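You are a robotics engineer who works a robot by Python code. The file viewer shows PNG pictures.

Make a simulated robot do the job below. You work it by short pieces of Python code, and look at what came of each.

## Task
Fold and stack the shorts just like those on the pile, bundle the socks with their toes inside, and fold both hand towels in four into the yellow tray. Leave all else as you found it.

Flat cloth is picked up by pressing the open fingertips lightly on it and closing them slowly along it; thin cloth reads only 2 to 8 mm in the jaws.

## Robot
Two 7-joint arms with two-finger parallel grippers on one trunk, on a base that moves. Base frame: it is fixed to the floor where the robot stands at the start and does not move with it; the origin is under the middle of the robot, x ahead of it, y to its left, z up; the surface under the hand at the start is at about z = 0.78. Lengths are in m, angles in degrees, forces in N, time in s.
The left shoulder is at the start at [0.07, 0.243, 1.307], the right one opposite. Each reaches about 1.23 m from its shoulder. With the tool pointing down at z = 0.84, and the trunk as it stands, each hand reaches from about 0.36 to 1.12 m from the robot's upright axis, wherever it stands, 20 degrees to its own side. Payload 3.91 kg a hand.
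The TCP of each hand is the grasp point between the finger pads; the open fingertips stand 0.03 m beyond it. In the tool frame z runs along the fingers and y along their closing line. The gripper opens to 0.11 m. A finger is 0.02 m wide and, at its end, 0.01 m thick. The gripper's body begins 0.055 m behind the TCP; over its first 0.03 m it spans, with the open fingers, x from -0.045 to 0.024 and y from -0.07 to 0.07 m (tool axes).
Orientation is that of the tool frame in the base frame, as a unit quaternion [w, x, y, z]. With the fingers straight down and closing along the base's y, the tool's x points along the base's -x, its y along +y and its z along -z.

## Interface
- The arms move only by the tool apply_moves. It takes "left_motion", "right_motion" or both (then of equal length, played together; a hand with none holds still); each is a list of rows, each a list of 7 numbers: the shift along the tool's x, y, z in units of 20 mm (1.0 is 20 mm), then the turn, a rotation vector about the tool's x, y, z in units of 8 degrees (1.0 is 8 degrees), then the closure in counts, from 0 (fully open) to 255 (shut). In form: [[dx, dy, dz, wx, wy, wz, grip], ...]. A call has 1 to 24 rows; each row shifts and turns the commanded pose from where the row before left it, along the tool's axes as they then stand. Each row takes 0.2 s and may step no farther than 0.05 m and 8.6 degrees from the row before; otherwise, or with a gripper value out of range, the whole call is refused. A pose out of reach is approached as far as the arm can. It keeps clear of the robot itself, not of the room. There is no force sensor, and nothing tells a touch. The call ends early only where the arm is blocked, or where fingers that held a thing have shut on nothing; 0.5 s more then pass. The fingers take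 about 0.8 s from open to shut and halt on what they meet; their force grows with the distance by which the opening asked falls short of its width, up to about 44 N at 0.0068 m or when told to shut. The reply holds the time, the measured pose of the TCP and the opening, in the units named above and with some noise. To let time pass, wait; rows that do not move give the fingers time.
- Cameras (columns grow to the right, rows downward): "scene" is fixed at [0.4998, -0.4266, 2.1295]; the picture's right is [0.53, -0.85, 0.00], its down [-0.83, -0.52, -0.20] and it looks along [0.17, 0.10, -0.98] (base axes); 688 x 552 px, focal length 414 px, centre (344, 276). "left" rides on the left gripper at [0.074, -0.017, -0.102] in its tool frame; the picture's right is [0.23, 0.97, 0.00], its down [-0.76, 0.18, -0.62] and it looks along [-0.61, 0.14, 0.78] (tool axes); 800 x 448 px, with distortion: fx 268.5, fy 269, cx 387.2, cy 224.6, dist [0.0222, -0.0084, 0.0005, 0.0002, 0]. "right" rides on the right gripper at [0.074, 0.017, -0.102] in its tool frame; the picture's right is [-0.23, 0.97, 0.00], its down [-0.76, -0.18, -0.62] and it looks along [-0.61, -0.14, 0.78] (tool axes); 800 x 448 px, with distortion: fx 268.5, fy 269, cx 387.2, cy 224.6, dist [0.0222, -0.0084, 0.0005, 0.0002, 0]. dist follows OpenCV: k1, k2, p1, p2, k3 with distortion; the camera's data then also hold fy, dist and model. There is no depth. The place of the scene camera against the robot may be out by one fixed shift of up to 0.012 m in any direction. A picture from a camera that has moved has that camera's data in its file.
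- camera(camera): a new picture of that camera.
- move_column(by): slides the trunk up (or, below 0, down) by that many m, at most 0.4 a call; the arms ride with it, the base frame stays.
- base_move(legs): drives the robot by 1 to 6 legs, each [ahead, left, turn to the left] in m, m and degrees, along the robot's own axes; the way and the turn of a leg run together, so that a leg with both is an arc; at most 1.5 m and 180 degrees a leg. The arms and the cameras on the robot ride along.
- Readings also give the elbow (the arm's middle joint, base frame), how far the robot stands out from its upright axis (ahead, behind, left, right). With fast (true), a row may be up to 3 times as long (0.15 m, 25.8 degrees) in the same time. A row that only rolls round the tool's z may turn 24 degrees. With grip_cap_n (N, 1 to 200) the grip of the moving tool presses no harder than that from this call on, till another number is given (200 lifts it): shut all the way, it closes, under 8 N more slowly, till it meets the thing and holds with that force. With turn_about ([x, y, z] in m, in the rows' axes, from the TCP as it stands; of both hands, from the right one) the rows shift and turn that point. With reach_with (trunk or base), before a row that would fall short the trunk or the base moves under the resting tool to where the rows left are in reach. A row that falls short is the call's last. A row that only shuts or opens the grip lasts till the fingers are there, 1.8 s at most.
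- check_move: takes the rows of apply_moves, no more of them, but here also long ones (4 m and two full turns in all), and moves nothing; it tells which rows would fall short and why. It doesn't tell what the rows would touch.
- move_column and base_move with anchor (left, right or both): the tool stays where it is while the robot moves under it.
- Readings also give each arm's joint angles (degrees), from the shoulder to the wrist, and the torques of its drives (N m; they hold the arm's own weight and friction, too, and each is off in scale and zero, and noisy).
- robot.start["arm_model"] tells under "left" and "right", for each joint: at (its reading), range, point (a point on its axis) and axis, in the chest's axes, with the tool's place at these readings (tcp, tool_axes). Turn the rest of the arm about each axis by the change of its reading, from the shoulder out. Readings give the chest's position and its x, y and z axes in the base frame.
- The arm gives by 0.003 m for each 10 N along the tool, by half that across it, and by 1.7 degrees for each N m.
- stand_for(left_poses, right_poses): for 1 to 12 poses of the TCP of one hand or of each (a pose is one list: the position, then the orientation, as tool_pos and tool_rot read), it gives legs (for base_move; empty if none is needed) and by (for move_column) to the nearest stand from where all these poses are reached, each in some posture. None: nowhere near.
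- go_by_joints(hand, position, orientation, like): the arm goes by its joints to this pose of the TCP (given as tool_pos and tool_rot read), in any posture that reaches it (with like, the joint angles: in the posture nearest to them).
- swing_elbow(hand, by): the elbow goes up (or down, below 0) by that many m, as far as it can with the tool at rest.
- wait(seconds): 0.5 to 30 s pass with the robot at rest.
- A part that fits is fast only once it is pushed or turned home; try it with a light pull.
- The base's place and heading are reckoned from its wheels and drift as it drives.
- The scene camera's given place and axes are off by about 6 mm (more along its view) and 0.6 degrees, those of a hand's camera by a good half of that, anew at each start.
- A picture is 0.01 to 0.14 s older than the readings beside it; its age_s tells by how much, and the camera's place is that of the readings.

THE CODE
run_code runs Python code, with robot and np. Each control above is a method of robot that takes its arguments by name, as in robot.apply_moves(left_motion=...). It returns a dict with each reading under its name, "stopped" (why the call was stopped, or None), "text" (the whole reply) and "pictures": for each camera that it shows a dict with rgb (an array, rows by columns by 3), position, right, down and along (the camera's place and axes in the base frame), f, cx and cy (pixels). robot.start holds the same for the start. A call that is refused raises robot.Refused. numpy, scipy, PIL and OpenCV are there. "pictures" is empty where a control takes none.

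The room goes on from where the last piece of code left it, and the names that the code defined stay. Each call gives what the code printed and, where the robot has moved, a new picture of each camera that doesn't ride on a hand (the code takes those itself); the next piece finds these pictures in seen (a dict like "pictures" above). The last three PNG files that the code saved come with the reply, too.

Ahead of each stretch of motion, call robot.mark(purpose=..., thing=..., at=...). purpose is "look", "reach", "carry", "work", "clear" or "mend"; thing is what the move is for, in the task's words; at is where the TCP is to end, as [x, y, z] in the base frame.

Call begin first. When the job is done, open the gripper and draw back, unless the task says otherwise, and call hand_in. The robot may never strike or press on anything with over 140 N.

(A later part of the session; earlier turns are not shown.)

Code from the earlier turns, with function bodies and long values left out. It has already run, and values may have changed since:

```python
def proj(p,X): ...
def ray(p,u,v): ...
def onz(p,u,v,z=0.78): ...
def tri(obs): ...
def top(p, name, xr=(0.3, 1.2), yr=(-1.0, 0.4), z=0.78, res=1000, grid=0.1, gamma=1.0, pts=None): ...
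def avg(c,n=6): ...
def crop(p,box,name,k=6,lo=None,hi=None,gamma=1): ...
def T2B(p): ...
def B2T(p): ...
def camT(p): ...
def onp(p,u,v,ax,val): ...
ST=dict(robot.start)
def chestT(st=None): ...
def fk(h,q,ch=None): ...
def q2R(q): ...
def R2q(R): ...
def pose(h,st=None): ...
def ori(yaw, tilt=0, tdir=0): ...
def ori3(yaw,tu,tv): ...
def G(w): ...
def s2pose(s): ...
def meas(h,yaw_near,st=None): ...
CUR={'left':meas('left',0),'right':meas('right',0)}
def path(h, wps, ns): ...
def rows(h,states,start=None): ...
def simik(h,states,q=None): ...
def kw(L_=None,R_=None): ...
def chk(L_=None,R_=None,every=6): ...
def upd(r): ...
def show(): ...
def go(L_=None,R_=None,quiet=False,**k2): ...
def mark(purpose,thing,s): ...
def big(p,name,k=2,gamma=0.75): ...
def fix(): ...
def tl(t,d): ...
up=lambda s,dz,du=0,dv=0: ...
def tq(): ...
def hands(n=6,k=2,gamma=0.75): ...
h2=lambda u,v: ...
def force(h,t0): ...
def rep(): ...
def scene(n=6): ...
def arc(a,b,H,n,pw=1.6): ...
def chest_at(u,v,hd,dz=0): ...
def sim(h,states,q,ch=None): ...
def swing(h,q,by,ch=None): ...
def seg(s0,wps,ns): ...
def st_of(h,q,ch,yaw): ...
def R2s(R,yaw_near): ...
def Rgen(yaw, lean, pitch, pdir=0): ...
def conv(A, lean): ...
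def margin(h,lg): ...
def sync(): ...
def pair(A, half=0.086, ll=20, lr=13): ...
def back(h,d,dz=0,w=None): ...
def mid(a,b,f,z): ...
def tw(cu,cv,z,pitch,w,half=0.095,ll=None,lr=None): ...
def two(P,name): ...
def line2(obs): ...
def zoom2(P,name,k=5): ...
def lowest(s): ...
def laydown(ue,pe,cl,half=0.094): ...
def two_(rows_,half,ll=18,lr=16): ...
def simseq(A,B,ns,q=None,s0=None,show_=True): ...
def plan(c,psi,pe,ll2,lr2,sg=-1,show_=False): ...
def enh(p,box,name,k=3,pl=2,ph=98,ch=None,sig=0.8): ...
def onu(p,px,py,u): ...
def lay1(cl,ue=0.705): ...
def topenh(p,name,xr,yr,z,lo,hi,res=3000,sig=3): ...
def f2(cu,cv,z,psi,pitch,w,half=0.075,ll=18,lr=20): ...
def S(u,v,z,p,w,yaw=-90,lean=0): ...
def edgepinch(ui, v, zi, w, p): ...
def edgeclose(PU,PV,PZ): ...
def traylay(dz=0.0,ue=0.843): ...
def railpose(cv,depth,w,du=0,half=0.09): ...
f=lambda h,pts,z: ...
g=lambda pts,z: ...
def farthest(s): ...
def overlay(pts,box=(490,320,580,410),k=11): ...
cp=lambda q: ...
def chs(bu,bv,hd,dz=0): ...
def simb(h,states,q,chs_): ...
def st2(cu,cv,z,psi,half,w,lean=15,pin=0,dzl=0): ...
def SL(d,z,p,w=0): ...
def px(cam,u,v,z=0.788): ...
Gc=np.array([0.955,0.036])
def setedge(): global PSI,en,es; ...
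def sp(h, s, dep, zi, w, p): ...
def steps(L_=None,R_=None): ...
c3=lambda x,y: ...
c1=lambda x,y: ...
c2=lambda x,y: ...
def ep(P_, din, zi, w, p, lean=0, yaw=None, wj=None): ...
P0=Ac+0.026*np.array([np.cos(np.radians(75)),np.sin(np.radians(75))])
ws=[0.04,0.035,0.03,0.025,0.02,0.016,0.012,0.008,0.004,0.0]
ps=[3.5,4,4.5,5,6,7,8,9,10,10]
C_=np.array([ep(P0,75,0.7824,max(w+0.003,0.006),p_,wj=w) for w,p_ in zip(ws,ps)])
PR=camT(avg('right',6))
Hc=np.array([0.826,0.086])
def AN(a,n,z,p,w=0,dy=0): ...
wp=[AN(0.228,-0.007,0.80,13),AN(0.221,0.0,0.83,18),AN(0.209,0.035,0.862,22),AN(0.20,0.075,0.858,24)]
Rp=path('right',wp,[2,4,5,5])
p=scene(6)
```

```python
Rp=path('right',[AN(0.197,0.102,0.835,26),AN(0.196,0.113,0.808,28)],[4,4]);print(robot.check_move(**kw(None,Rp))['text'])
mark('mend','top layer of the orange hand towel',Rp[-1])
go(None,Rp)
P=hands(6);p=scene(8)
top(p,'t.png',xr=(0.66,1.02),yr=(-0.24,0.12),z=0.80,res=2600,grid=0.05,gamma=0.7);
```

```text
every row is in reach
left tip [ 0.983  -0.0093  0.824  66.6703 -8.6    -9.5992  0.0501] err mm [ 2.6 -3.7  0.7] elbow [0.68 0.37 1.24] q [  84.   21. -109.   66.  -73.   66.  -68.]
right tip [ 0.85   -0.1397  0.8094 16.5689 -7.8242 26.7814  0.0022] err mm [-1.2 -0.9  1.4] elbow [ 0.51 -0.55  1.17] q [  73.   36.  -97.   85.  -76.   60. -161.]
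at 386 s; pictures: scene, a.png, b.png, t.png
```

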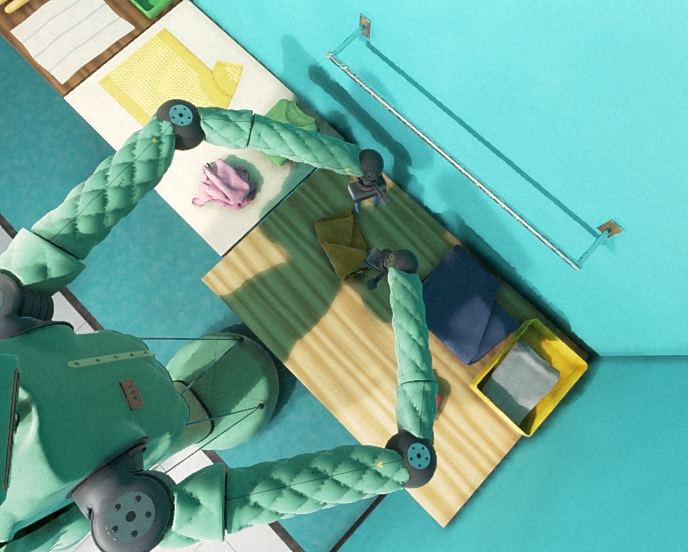

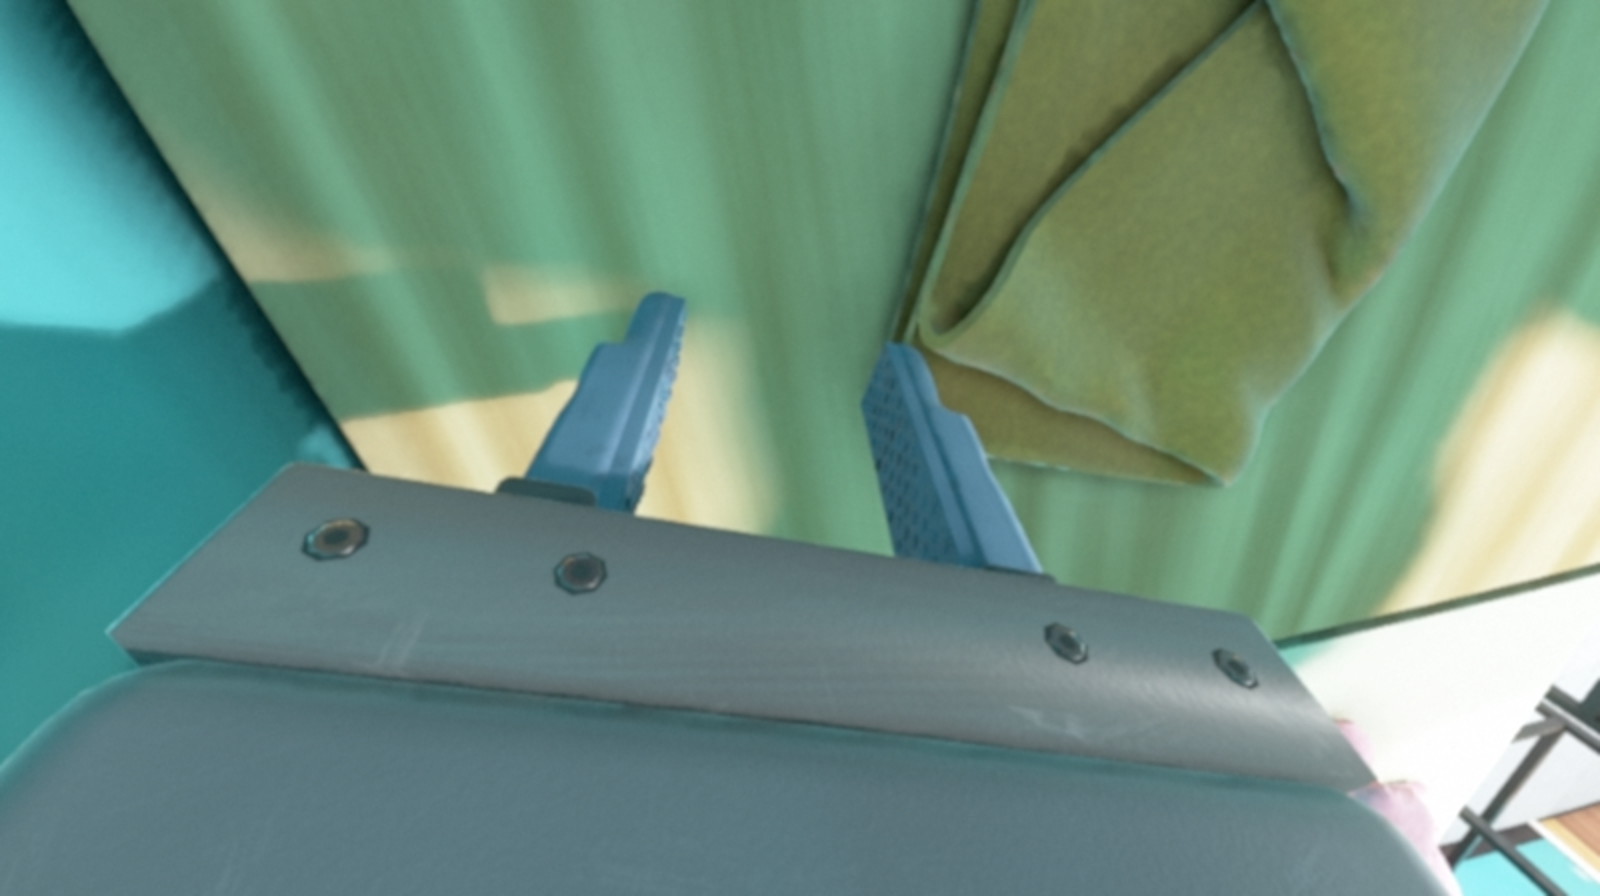

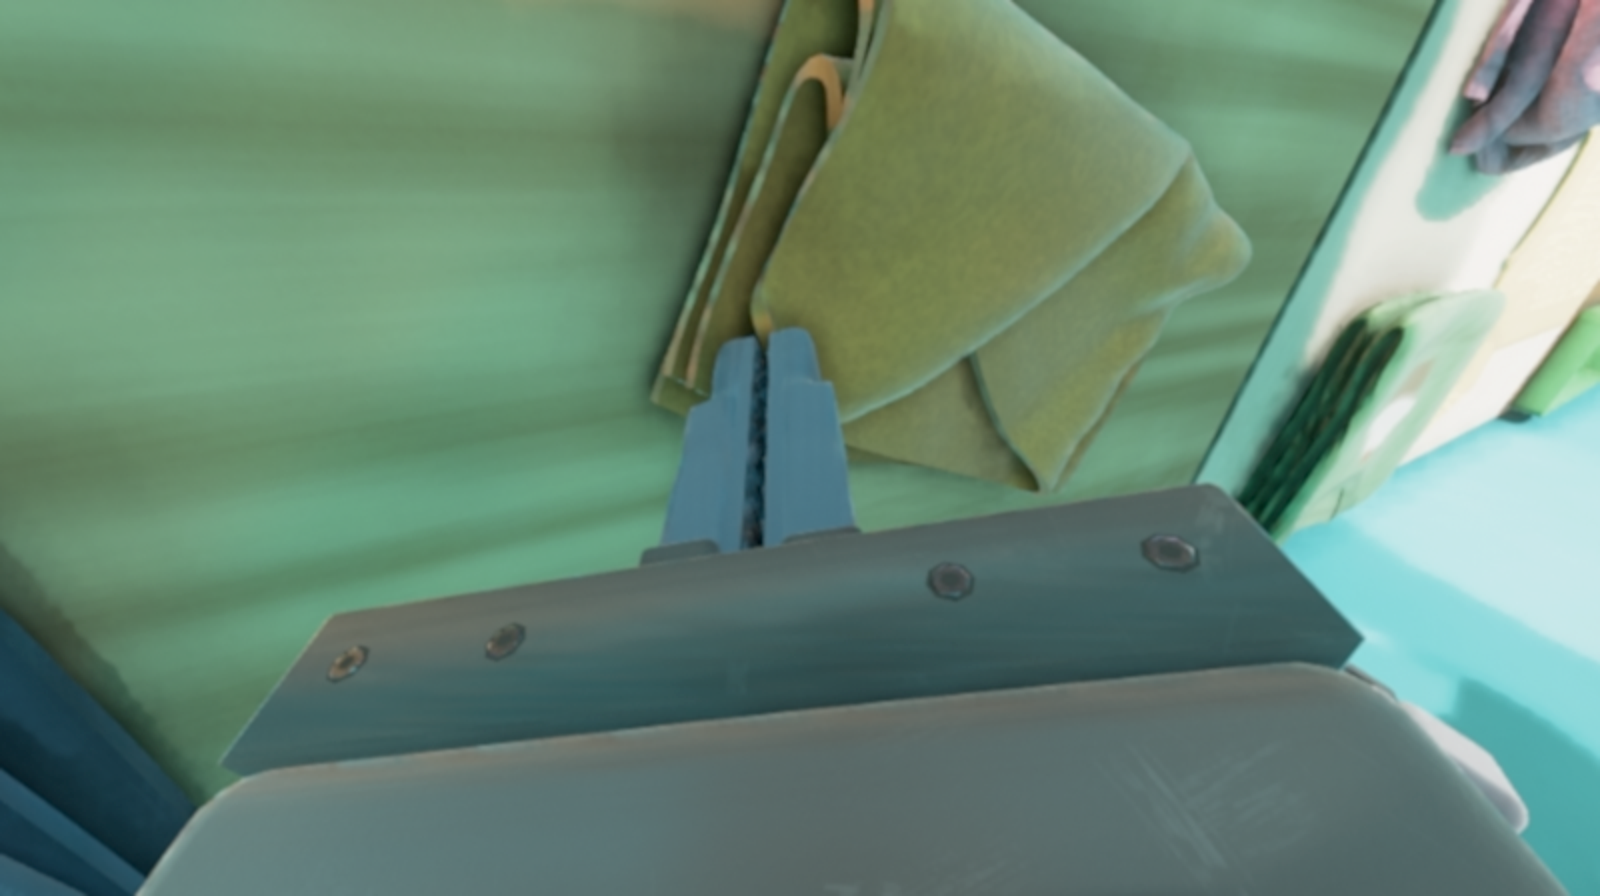

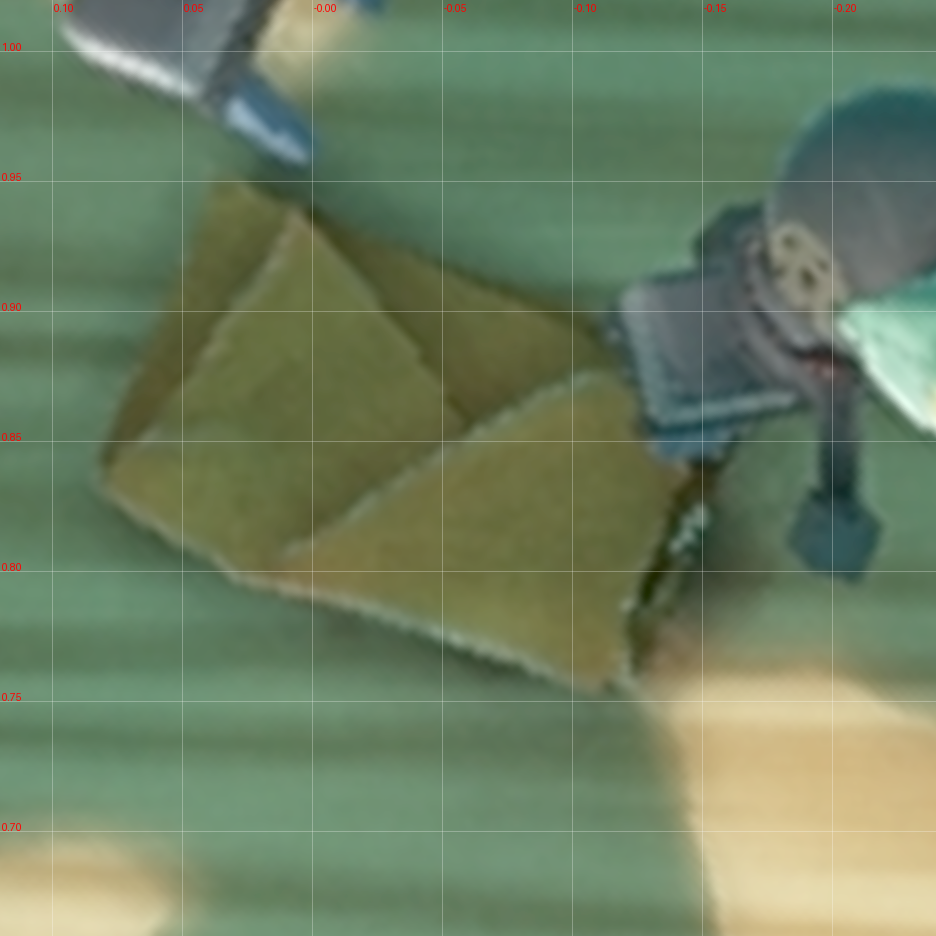

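```python
def RH(ang,z,r=0.1025,w=0.025,lean=4):
    c=Hc+r*np.array([np.cos(np.radians(ang)),np.sin(np.radians(ang))])
    return S(c[0],c[1],z,0,w,yaw=ang-270,lean=lean)
Lp=path('left',[RH(312,0.845,r=0.125,w=0.035,lean=8),RH(291,0.825),RH(291,0.795)],[4,5,4])
Rp=path('right',[AN(0.196,0.106,0.803,28),AN(0.196,0.105,0.7925,28)],[9,4])
steps(Lp,Rp);print(robot.check_move(**kw(Lp,Rp))['text']);print(margin('left',sim('left',Lp,ST['left_joint angles'])),margin('right',sim('right',Rp,ST['right_joint angles'])))
def body(s):
    R=ori3(*s[3:6]);g=np.array([[x,y,z] for x in np.linspace(-0.045,0.024,6) for y in np.linspace(-0.07,0.07,11) for z in(-0.085,-0.10,-0.115,-0.13)]+[[x,y,z] for x in(0.05,0.08,0.108) for y in(-0.03,0,0.03) for z in(-0.12,-0.14,-0.16)]+[[0.05*np.cos(a),0.05*np.sin(a),z] for a in np.arange(0,6.28,0.5) for z in(-0.17,-0.22,-0.25)]+[[x,y,z] for x in(-.01,.01) for y in(-s[6]/2-.012,s[6]/2+.012) for z in(0,-0.03,-0.06)])
    return s[:3]+g@R.T
def gap(a,b):
    A=body(a);B=body(b);return np.linalg.norm(A[:,None]-B[None],axis=2).min()
print([round(gap(a,b),3) for a,b in zip(Lp,Rp)])
```

```text
left_motion 13 max step 0.023 m 7.0 deg
right_motion 13 max step 0.003 m 0.2 deg
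every row is in reach
margin [82. 45. 31. 57. 76. 50. 80.] elbow zmin 1.24 vmin 0.38 err 0.000 maxdq 4 margin [97. 58. 50. 60. 88. 54.  9.] elbow zmin 1.16 vmin -0.55 err 0.000 maxdq 0
[np.float64(0.056), np.float64(0.043), np.float64(0.04), np.float64(0.048), np.float64(0.055), np.float64(0.039), np.float64(0.027), np.float64(0.024), np.float64(0.024), np.float64(0.025), np.float64(0.025), np.float64(0.024), np.float64(0.024)]
at 386 s; pictures: scene
```

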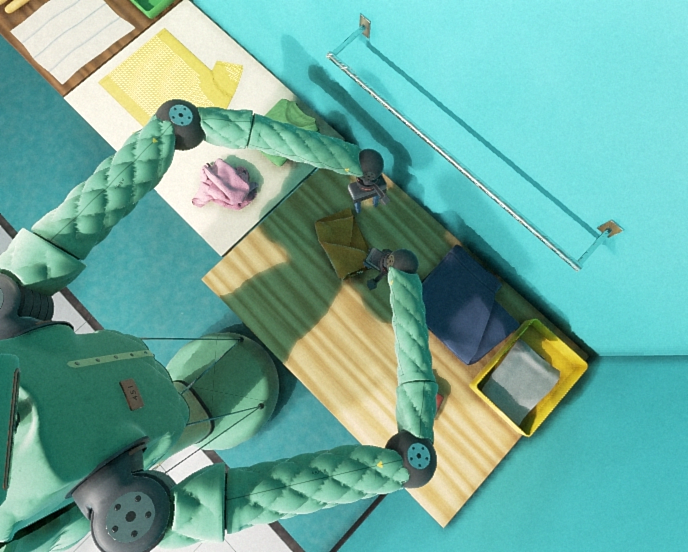

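```python
def RH(ang,z,r=0.105,w=0.02,lean=4,p=-6):
    c=Hc+r*np.array([np.cos(np.radians(ang)),np.sin(np.radians(ang))])
    s=conv([[c[0],c[1],z,ang-270,p,ang-180,w]],lean)[0];return s
Lp=path('left',[RH(312,0.845,r=0.125,w=0.035,lean=8),RH(292,0.825),RH(292,0.7945)],[4,5,4])
print(min(gap(a,b) for a,b in zip(Lp,Rp)),Lp[-1]);steps(Lp,Rp)
mark('reach','top layer of the orange hand towel',Lp[-1])
go(Lp[:10],Rp[:10],quiet=True)
t0={h:np.array(ST[h+'_joint torques']) for h in CUR};rep()
go(Lp[10:],Rp[10:],quiet=True);rep()
P=hands(6)
```

```text
0.030643796661202066 [ 0.8653 -0.0114  0.7945 21.7903 -1.4715 -7.0552  0.02  ]
left_motion 13 max step 0.024 m 7.7 deg
right_motion 13 max step 0.003 m 0.2 deg
left cmd z 0.8190 meas z 0.8192 err [ 2.6 -3.2  0.3] F [-0. -0. -0.] w 0.021
right cmd z 0.8014 meas z 0.8036 err [-1.  -0.1  2.2] F [-0. -0. -0.] w 0.0022
left cmd z 0.7945 meas z 0.7963 err [ 3.  -3.4  1.8] F [-0.8  1.2  3.5] w 0.0182
right cmd z 0.7925 meas z 0.7959 err [-1.  -0.1  3.4] F [ 0.5 -1.4  5.1] w 0.0022
at 390 s; pictures: scene, a.png, b.png
```

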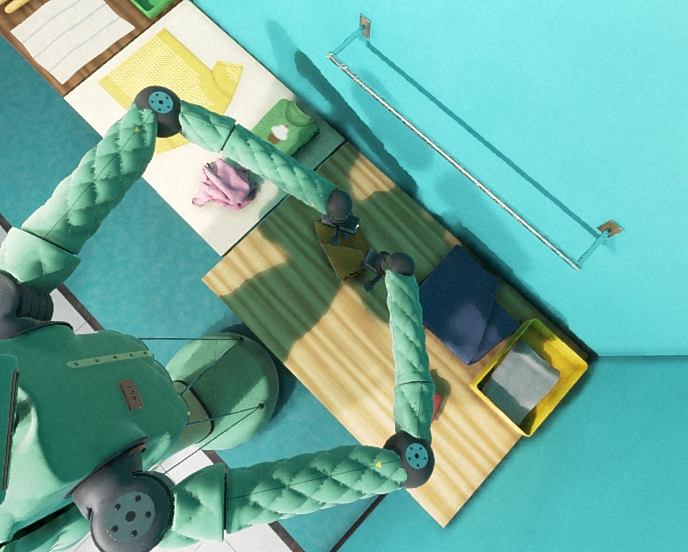

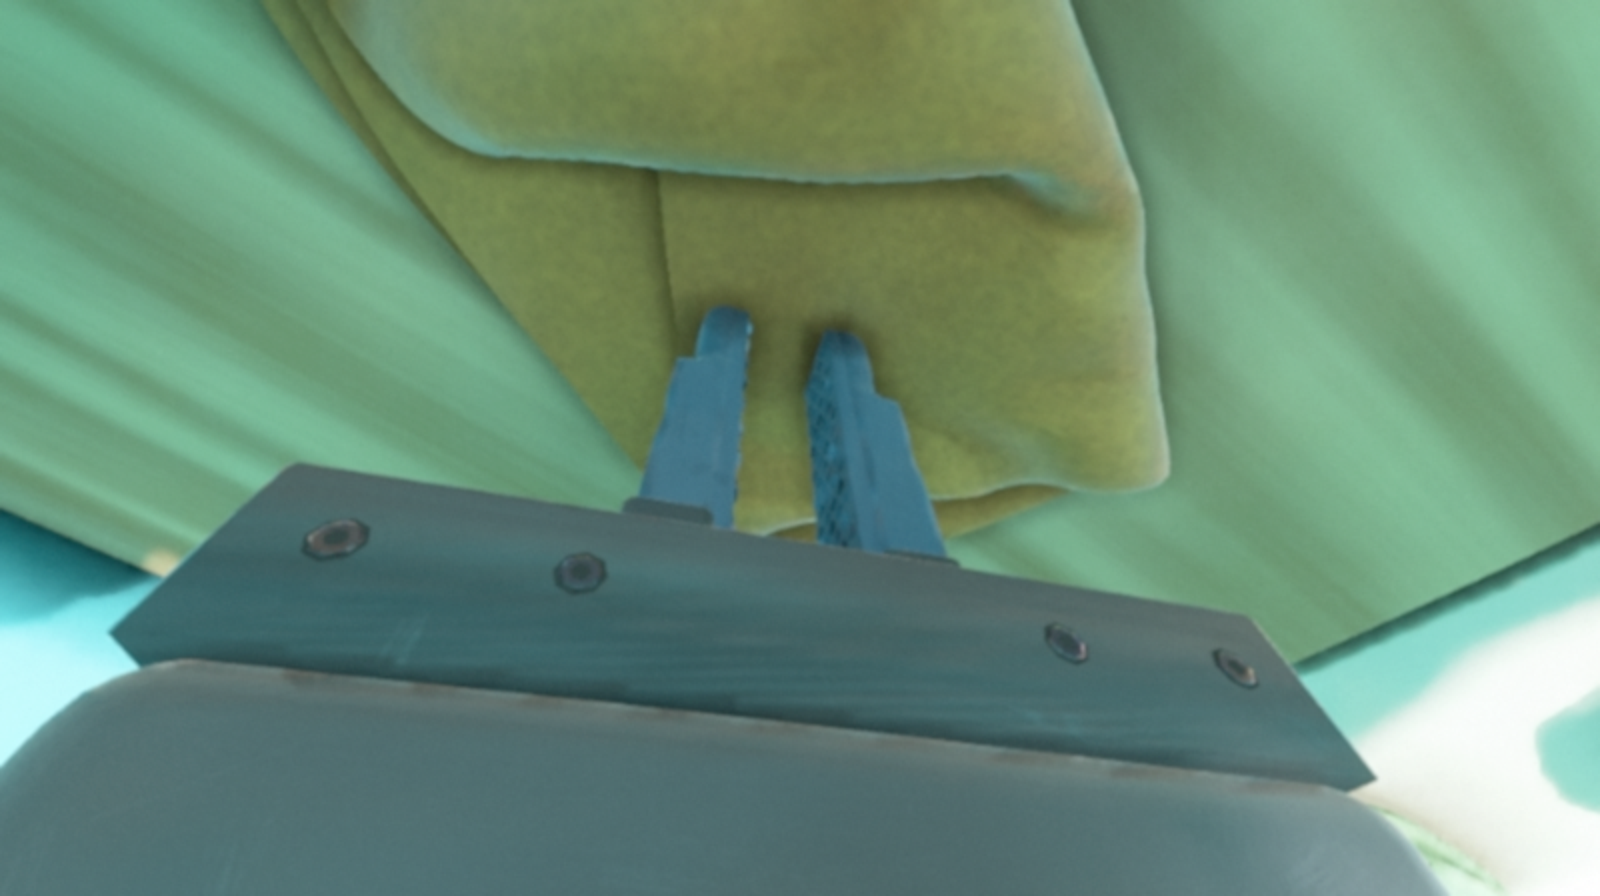

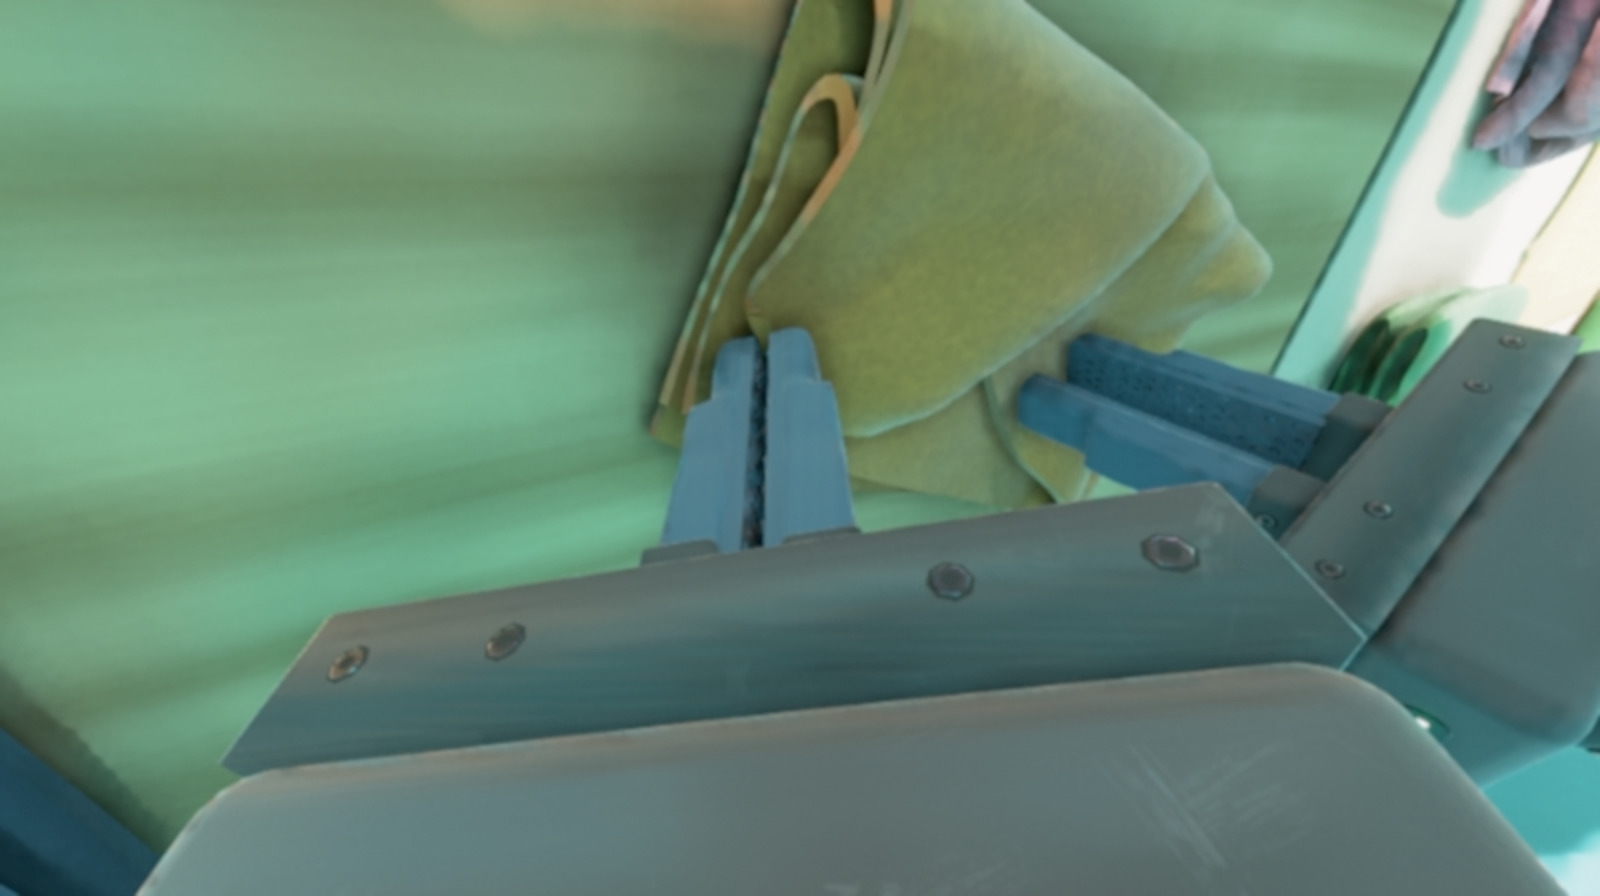

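```python
Lp=path('left',[RH(294,0.7975),RH(306,0.7975)],[2,5])
mark('mend','pleat in the orange hand towel',Lp[-1])
go(Lp,None,quiet=True);rep()
P=hands(6)
```

```text
left cmd z 0.7975 meas z 0.7981 err [ 2.8 -3.1  0.6] F [-1.  -0.5  1.1] w 0.0179
right cmd z 0.7925 meas z 0.7957 err [-1.   0.1  3.2] F [ 1.1 -0.2  4. ] w 0.0022
at 392 s; pictures: scene, a.png, b.png
```

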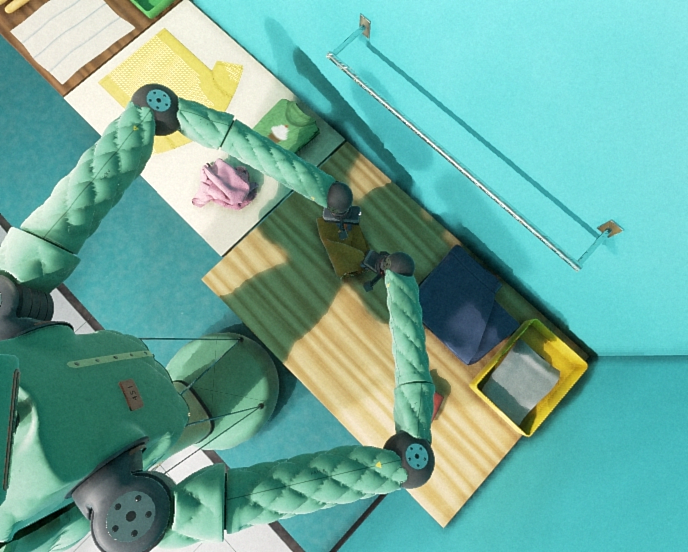

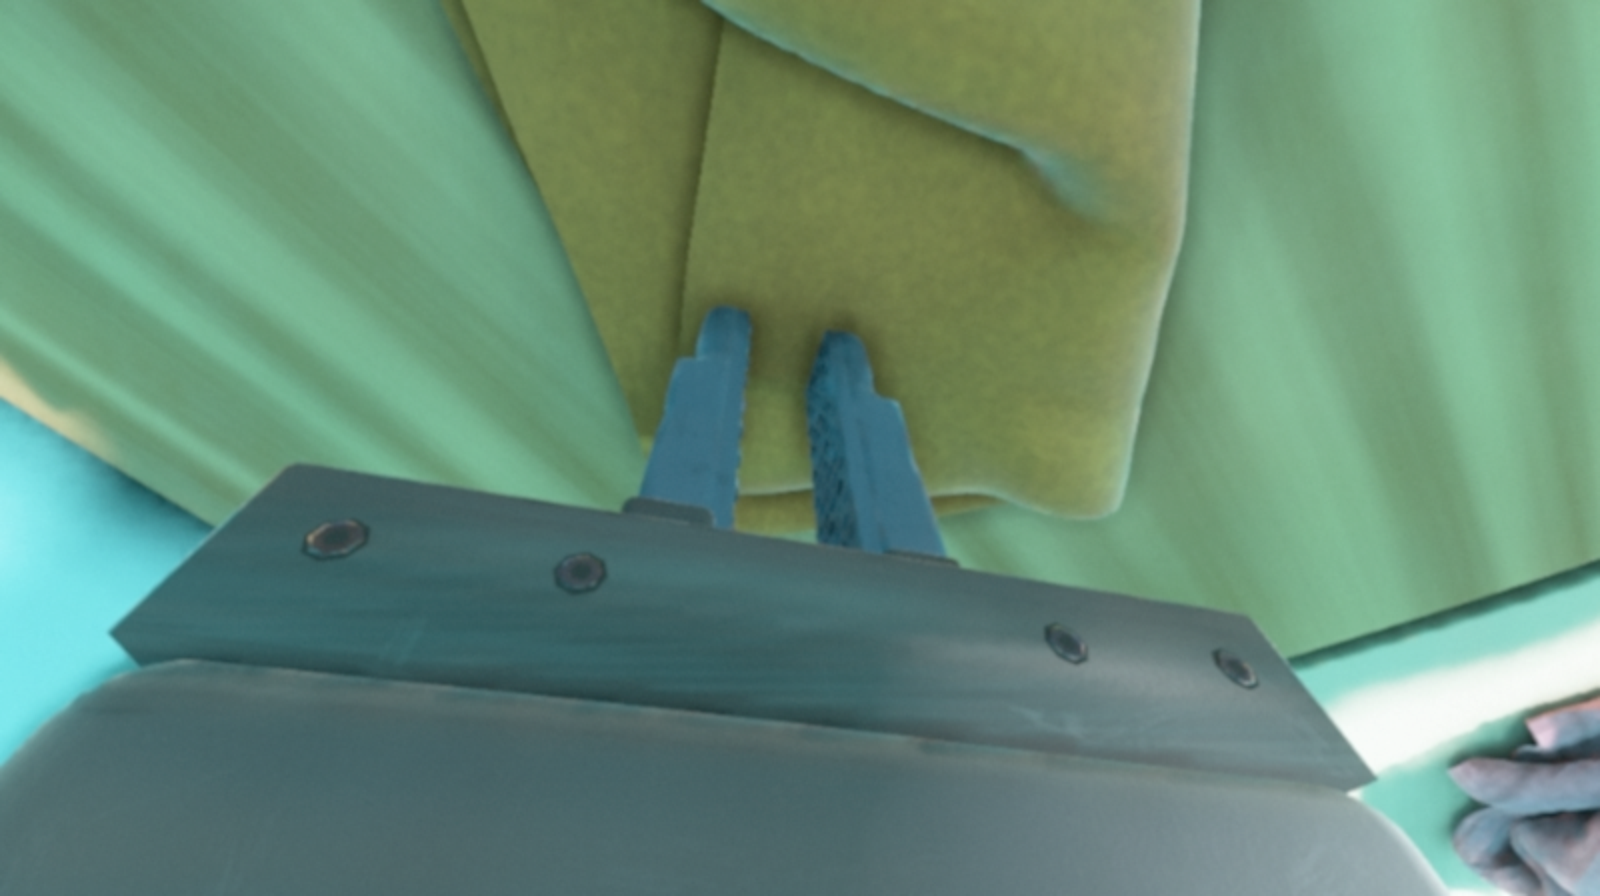

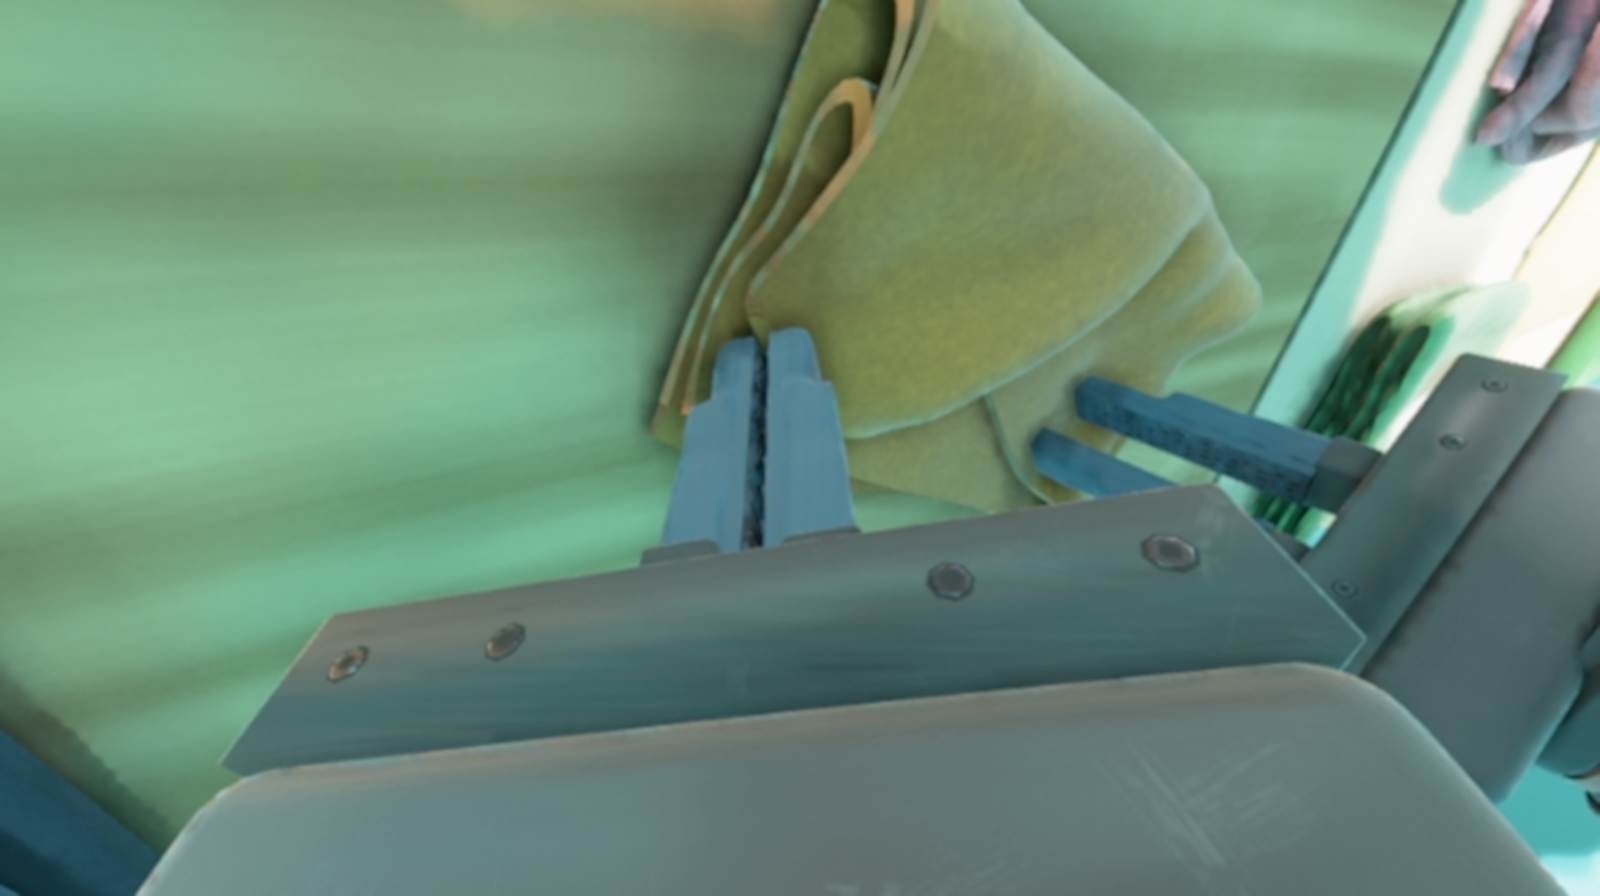

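```python
top(P['left'],'t1.png',xr=(0.72,1.02),yr=(-0.18,0.12),z=0.803,res=3200,grid=0.02,gamma=0.7,pts=[Hc,(0.936,0.004),(0.855,-0.06),Gc,(0.80,0.015),(0.88,-0.11)])
top(P['right'],'t2.png',xr=(0.72,1.02),yr=(-0.18,0.12),z=0.803,res=3200,grid=0.02,gamma=0.7,pts=[Hc,(0.936,0.004),(0.855,-0.06),Gc,(0.80,0.015),(0.88,-0.11)]);
```

```text
at 392 s; pictures: t1.png, t2.png
```

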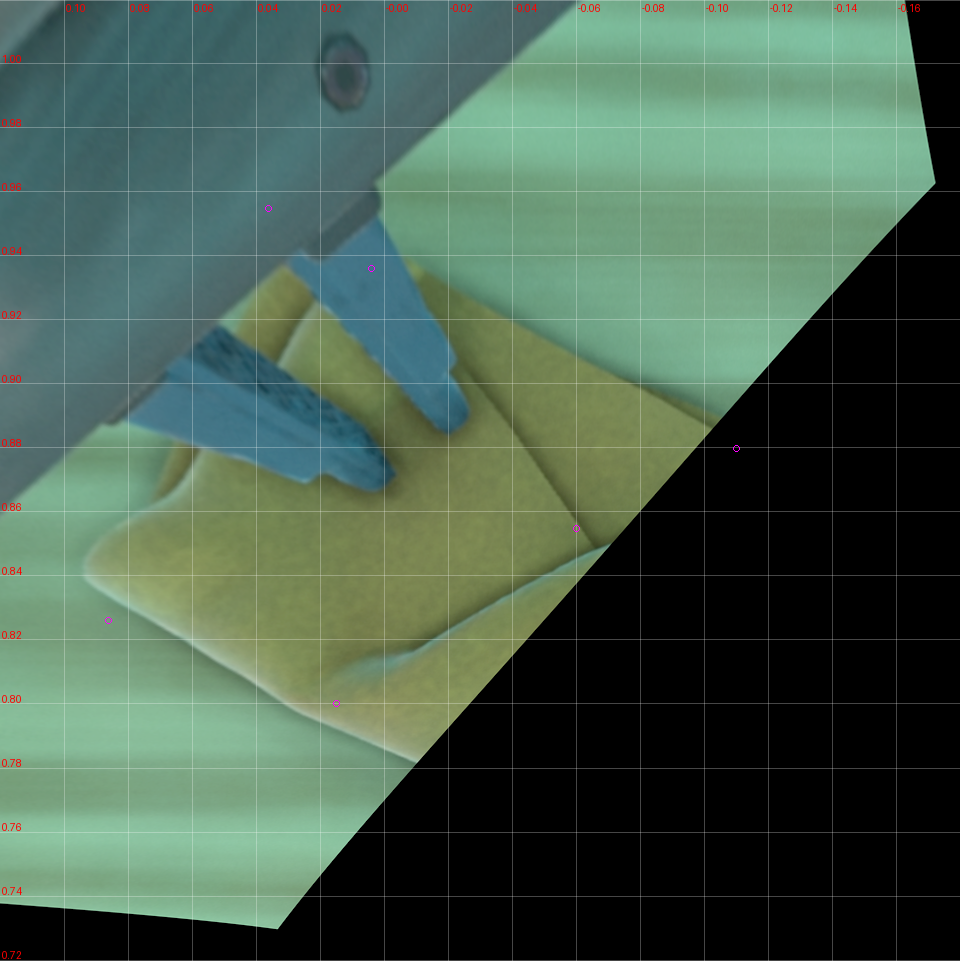

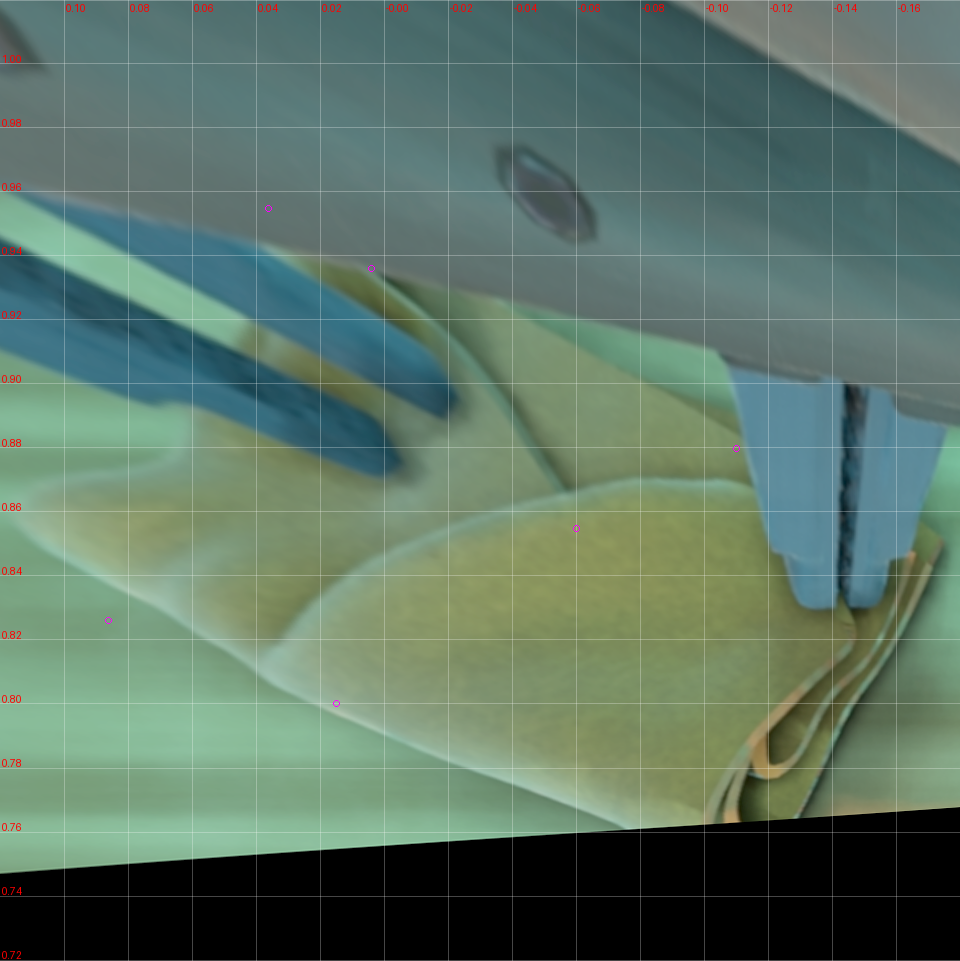

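```python
EL=np.array([0.0028,-0.0032,0.0004])
Ee=np.array([0.895,-0.031]);dn=np.array([np.cos(np.radians(125)),np.sin(np.radians(125))])
PI=Ee+0.024*dn-EL[:2]
s1=ep(PI,125,0.812,0.04,-2);s2=ep(PI,125,0.7985,0.04,-2)
print(s2,gap(s1,CUR['right']),gap(s2,CUR['right']))
mid=CUR['left'].copy();mid[2]=0.809
Lp=path('left',[mid,s1,s2],[2,4,4]);print(robot.check_move(**kw(Lp,None))['text'])
mark('reach','top layer of the orange hand towel',s2)
go(Lp,None,quiet=True);rep()
P=hands(8)
crop(P['right'],(420,130,680,280),'c.png',6,gamma=0.7);
```

```text
[ 0.8899 -0.0245  0.7992 35.      1.1472 -1.6383  0.04  ] 0.0276438425407156 0.020936731535175192
every row is in reach
left cmd z 0.7992 meas z 0.8001 err [ 2.5 -3.9  0.9] F [-3.   1.4  2.5] w 0.0398
right cmd z 0.7925 meas z 0.7957 err [-1.1 -0.1  3.2] F [ 1.1 -0.1  4.2] w 0.0022
at 395 s; pictures: scene, a.png, b.png, c.png
```

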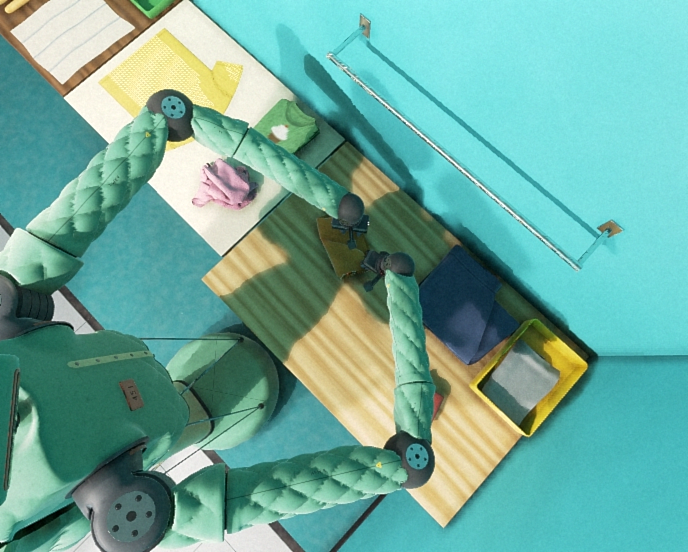

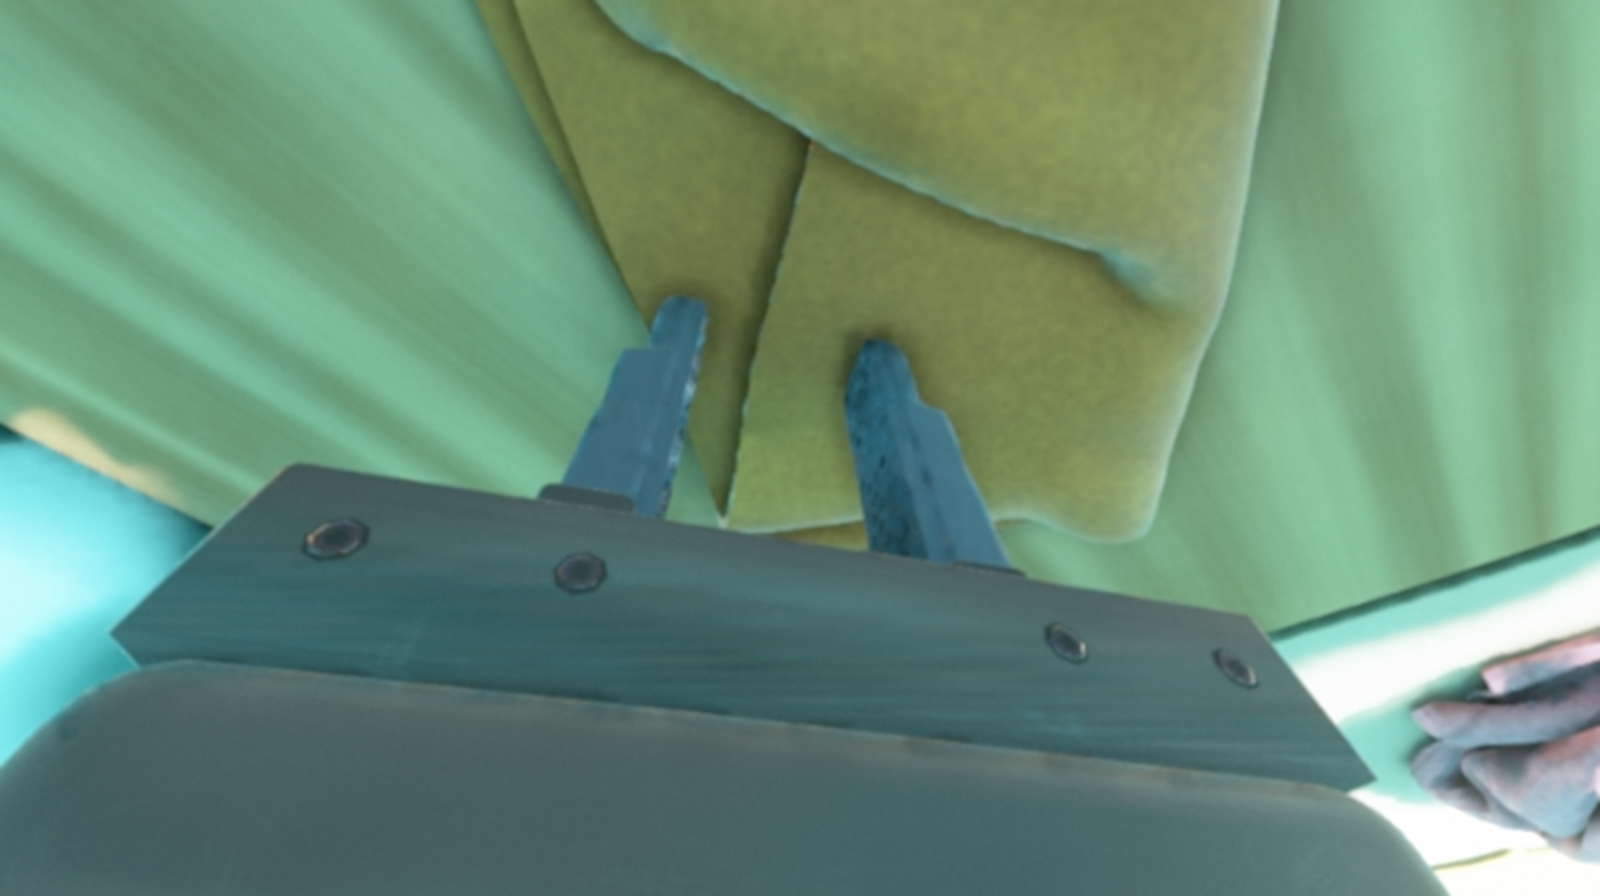

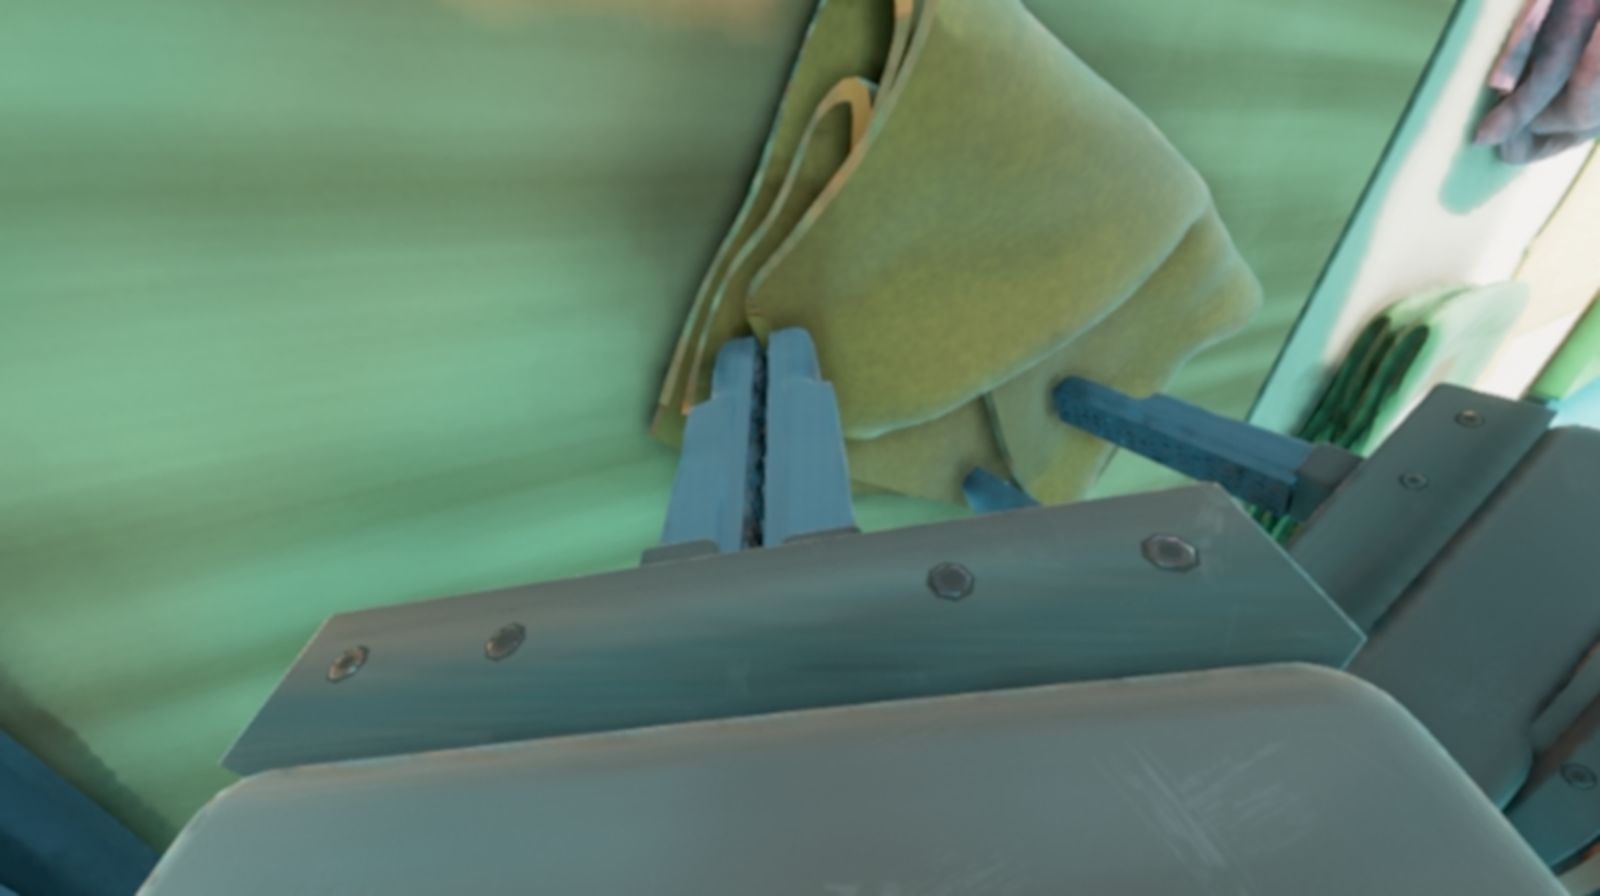

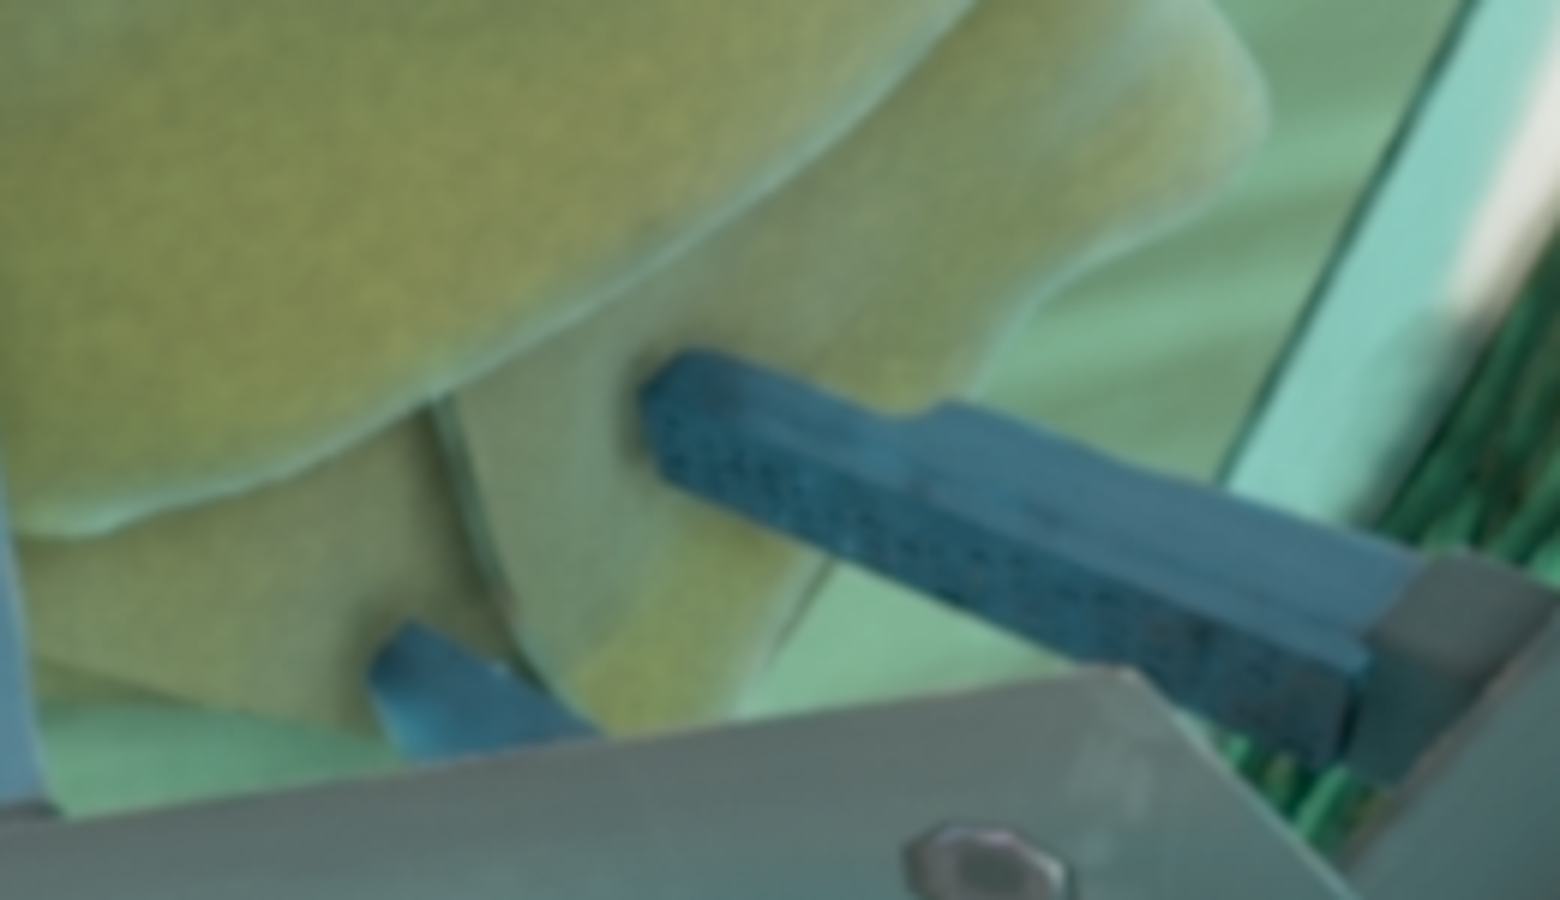

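```python
ws=[0.04,0.04,0.035,0.03,0.025,0.02,0.016]
C_=np.array([ep(PI,125,z_,w+0.001,-1.5,wj=w) for w,z_ in zip(ws,[0.797,0.7955,0.7955,0.7955,0.7955,0.7955,0.7955])])
mark('mend','top layer of the orange hand towel',C_[-1])
go(C_,None,quiet=True);rep()
P=hands(8)
crop(P['right'],(420,130,680,280),'c.png',6,gamma=0.7);crop(P['left'],(280,60,520,280),'d.png',5,gamma=0.7);
```

```text
left cmd z 0.7957 meas z 0.7969 err [ 2.5 -4.   1.2] F [-3.1  1.4  3.3] w 0.0151
right cmd z 0.7925 meas z 0.7957 err [-1.1 -0.1  3.2] F [ 0.2 -0.9  4.9] w 0.0022
at 396 s; pictures: scene, b.png, c.png, d.png
```

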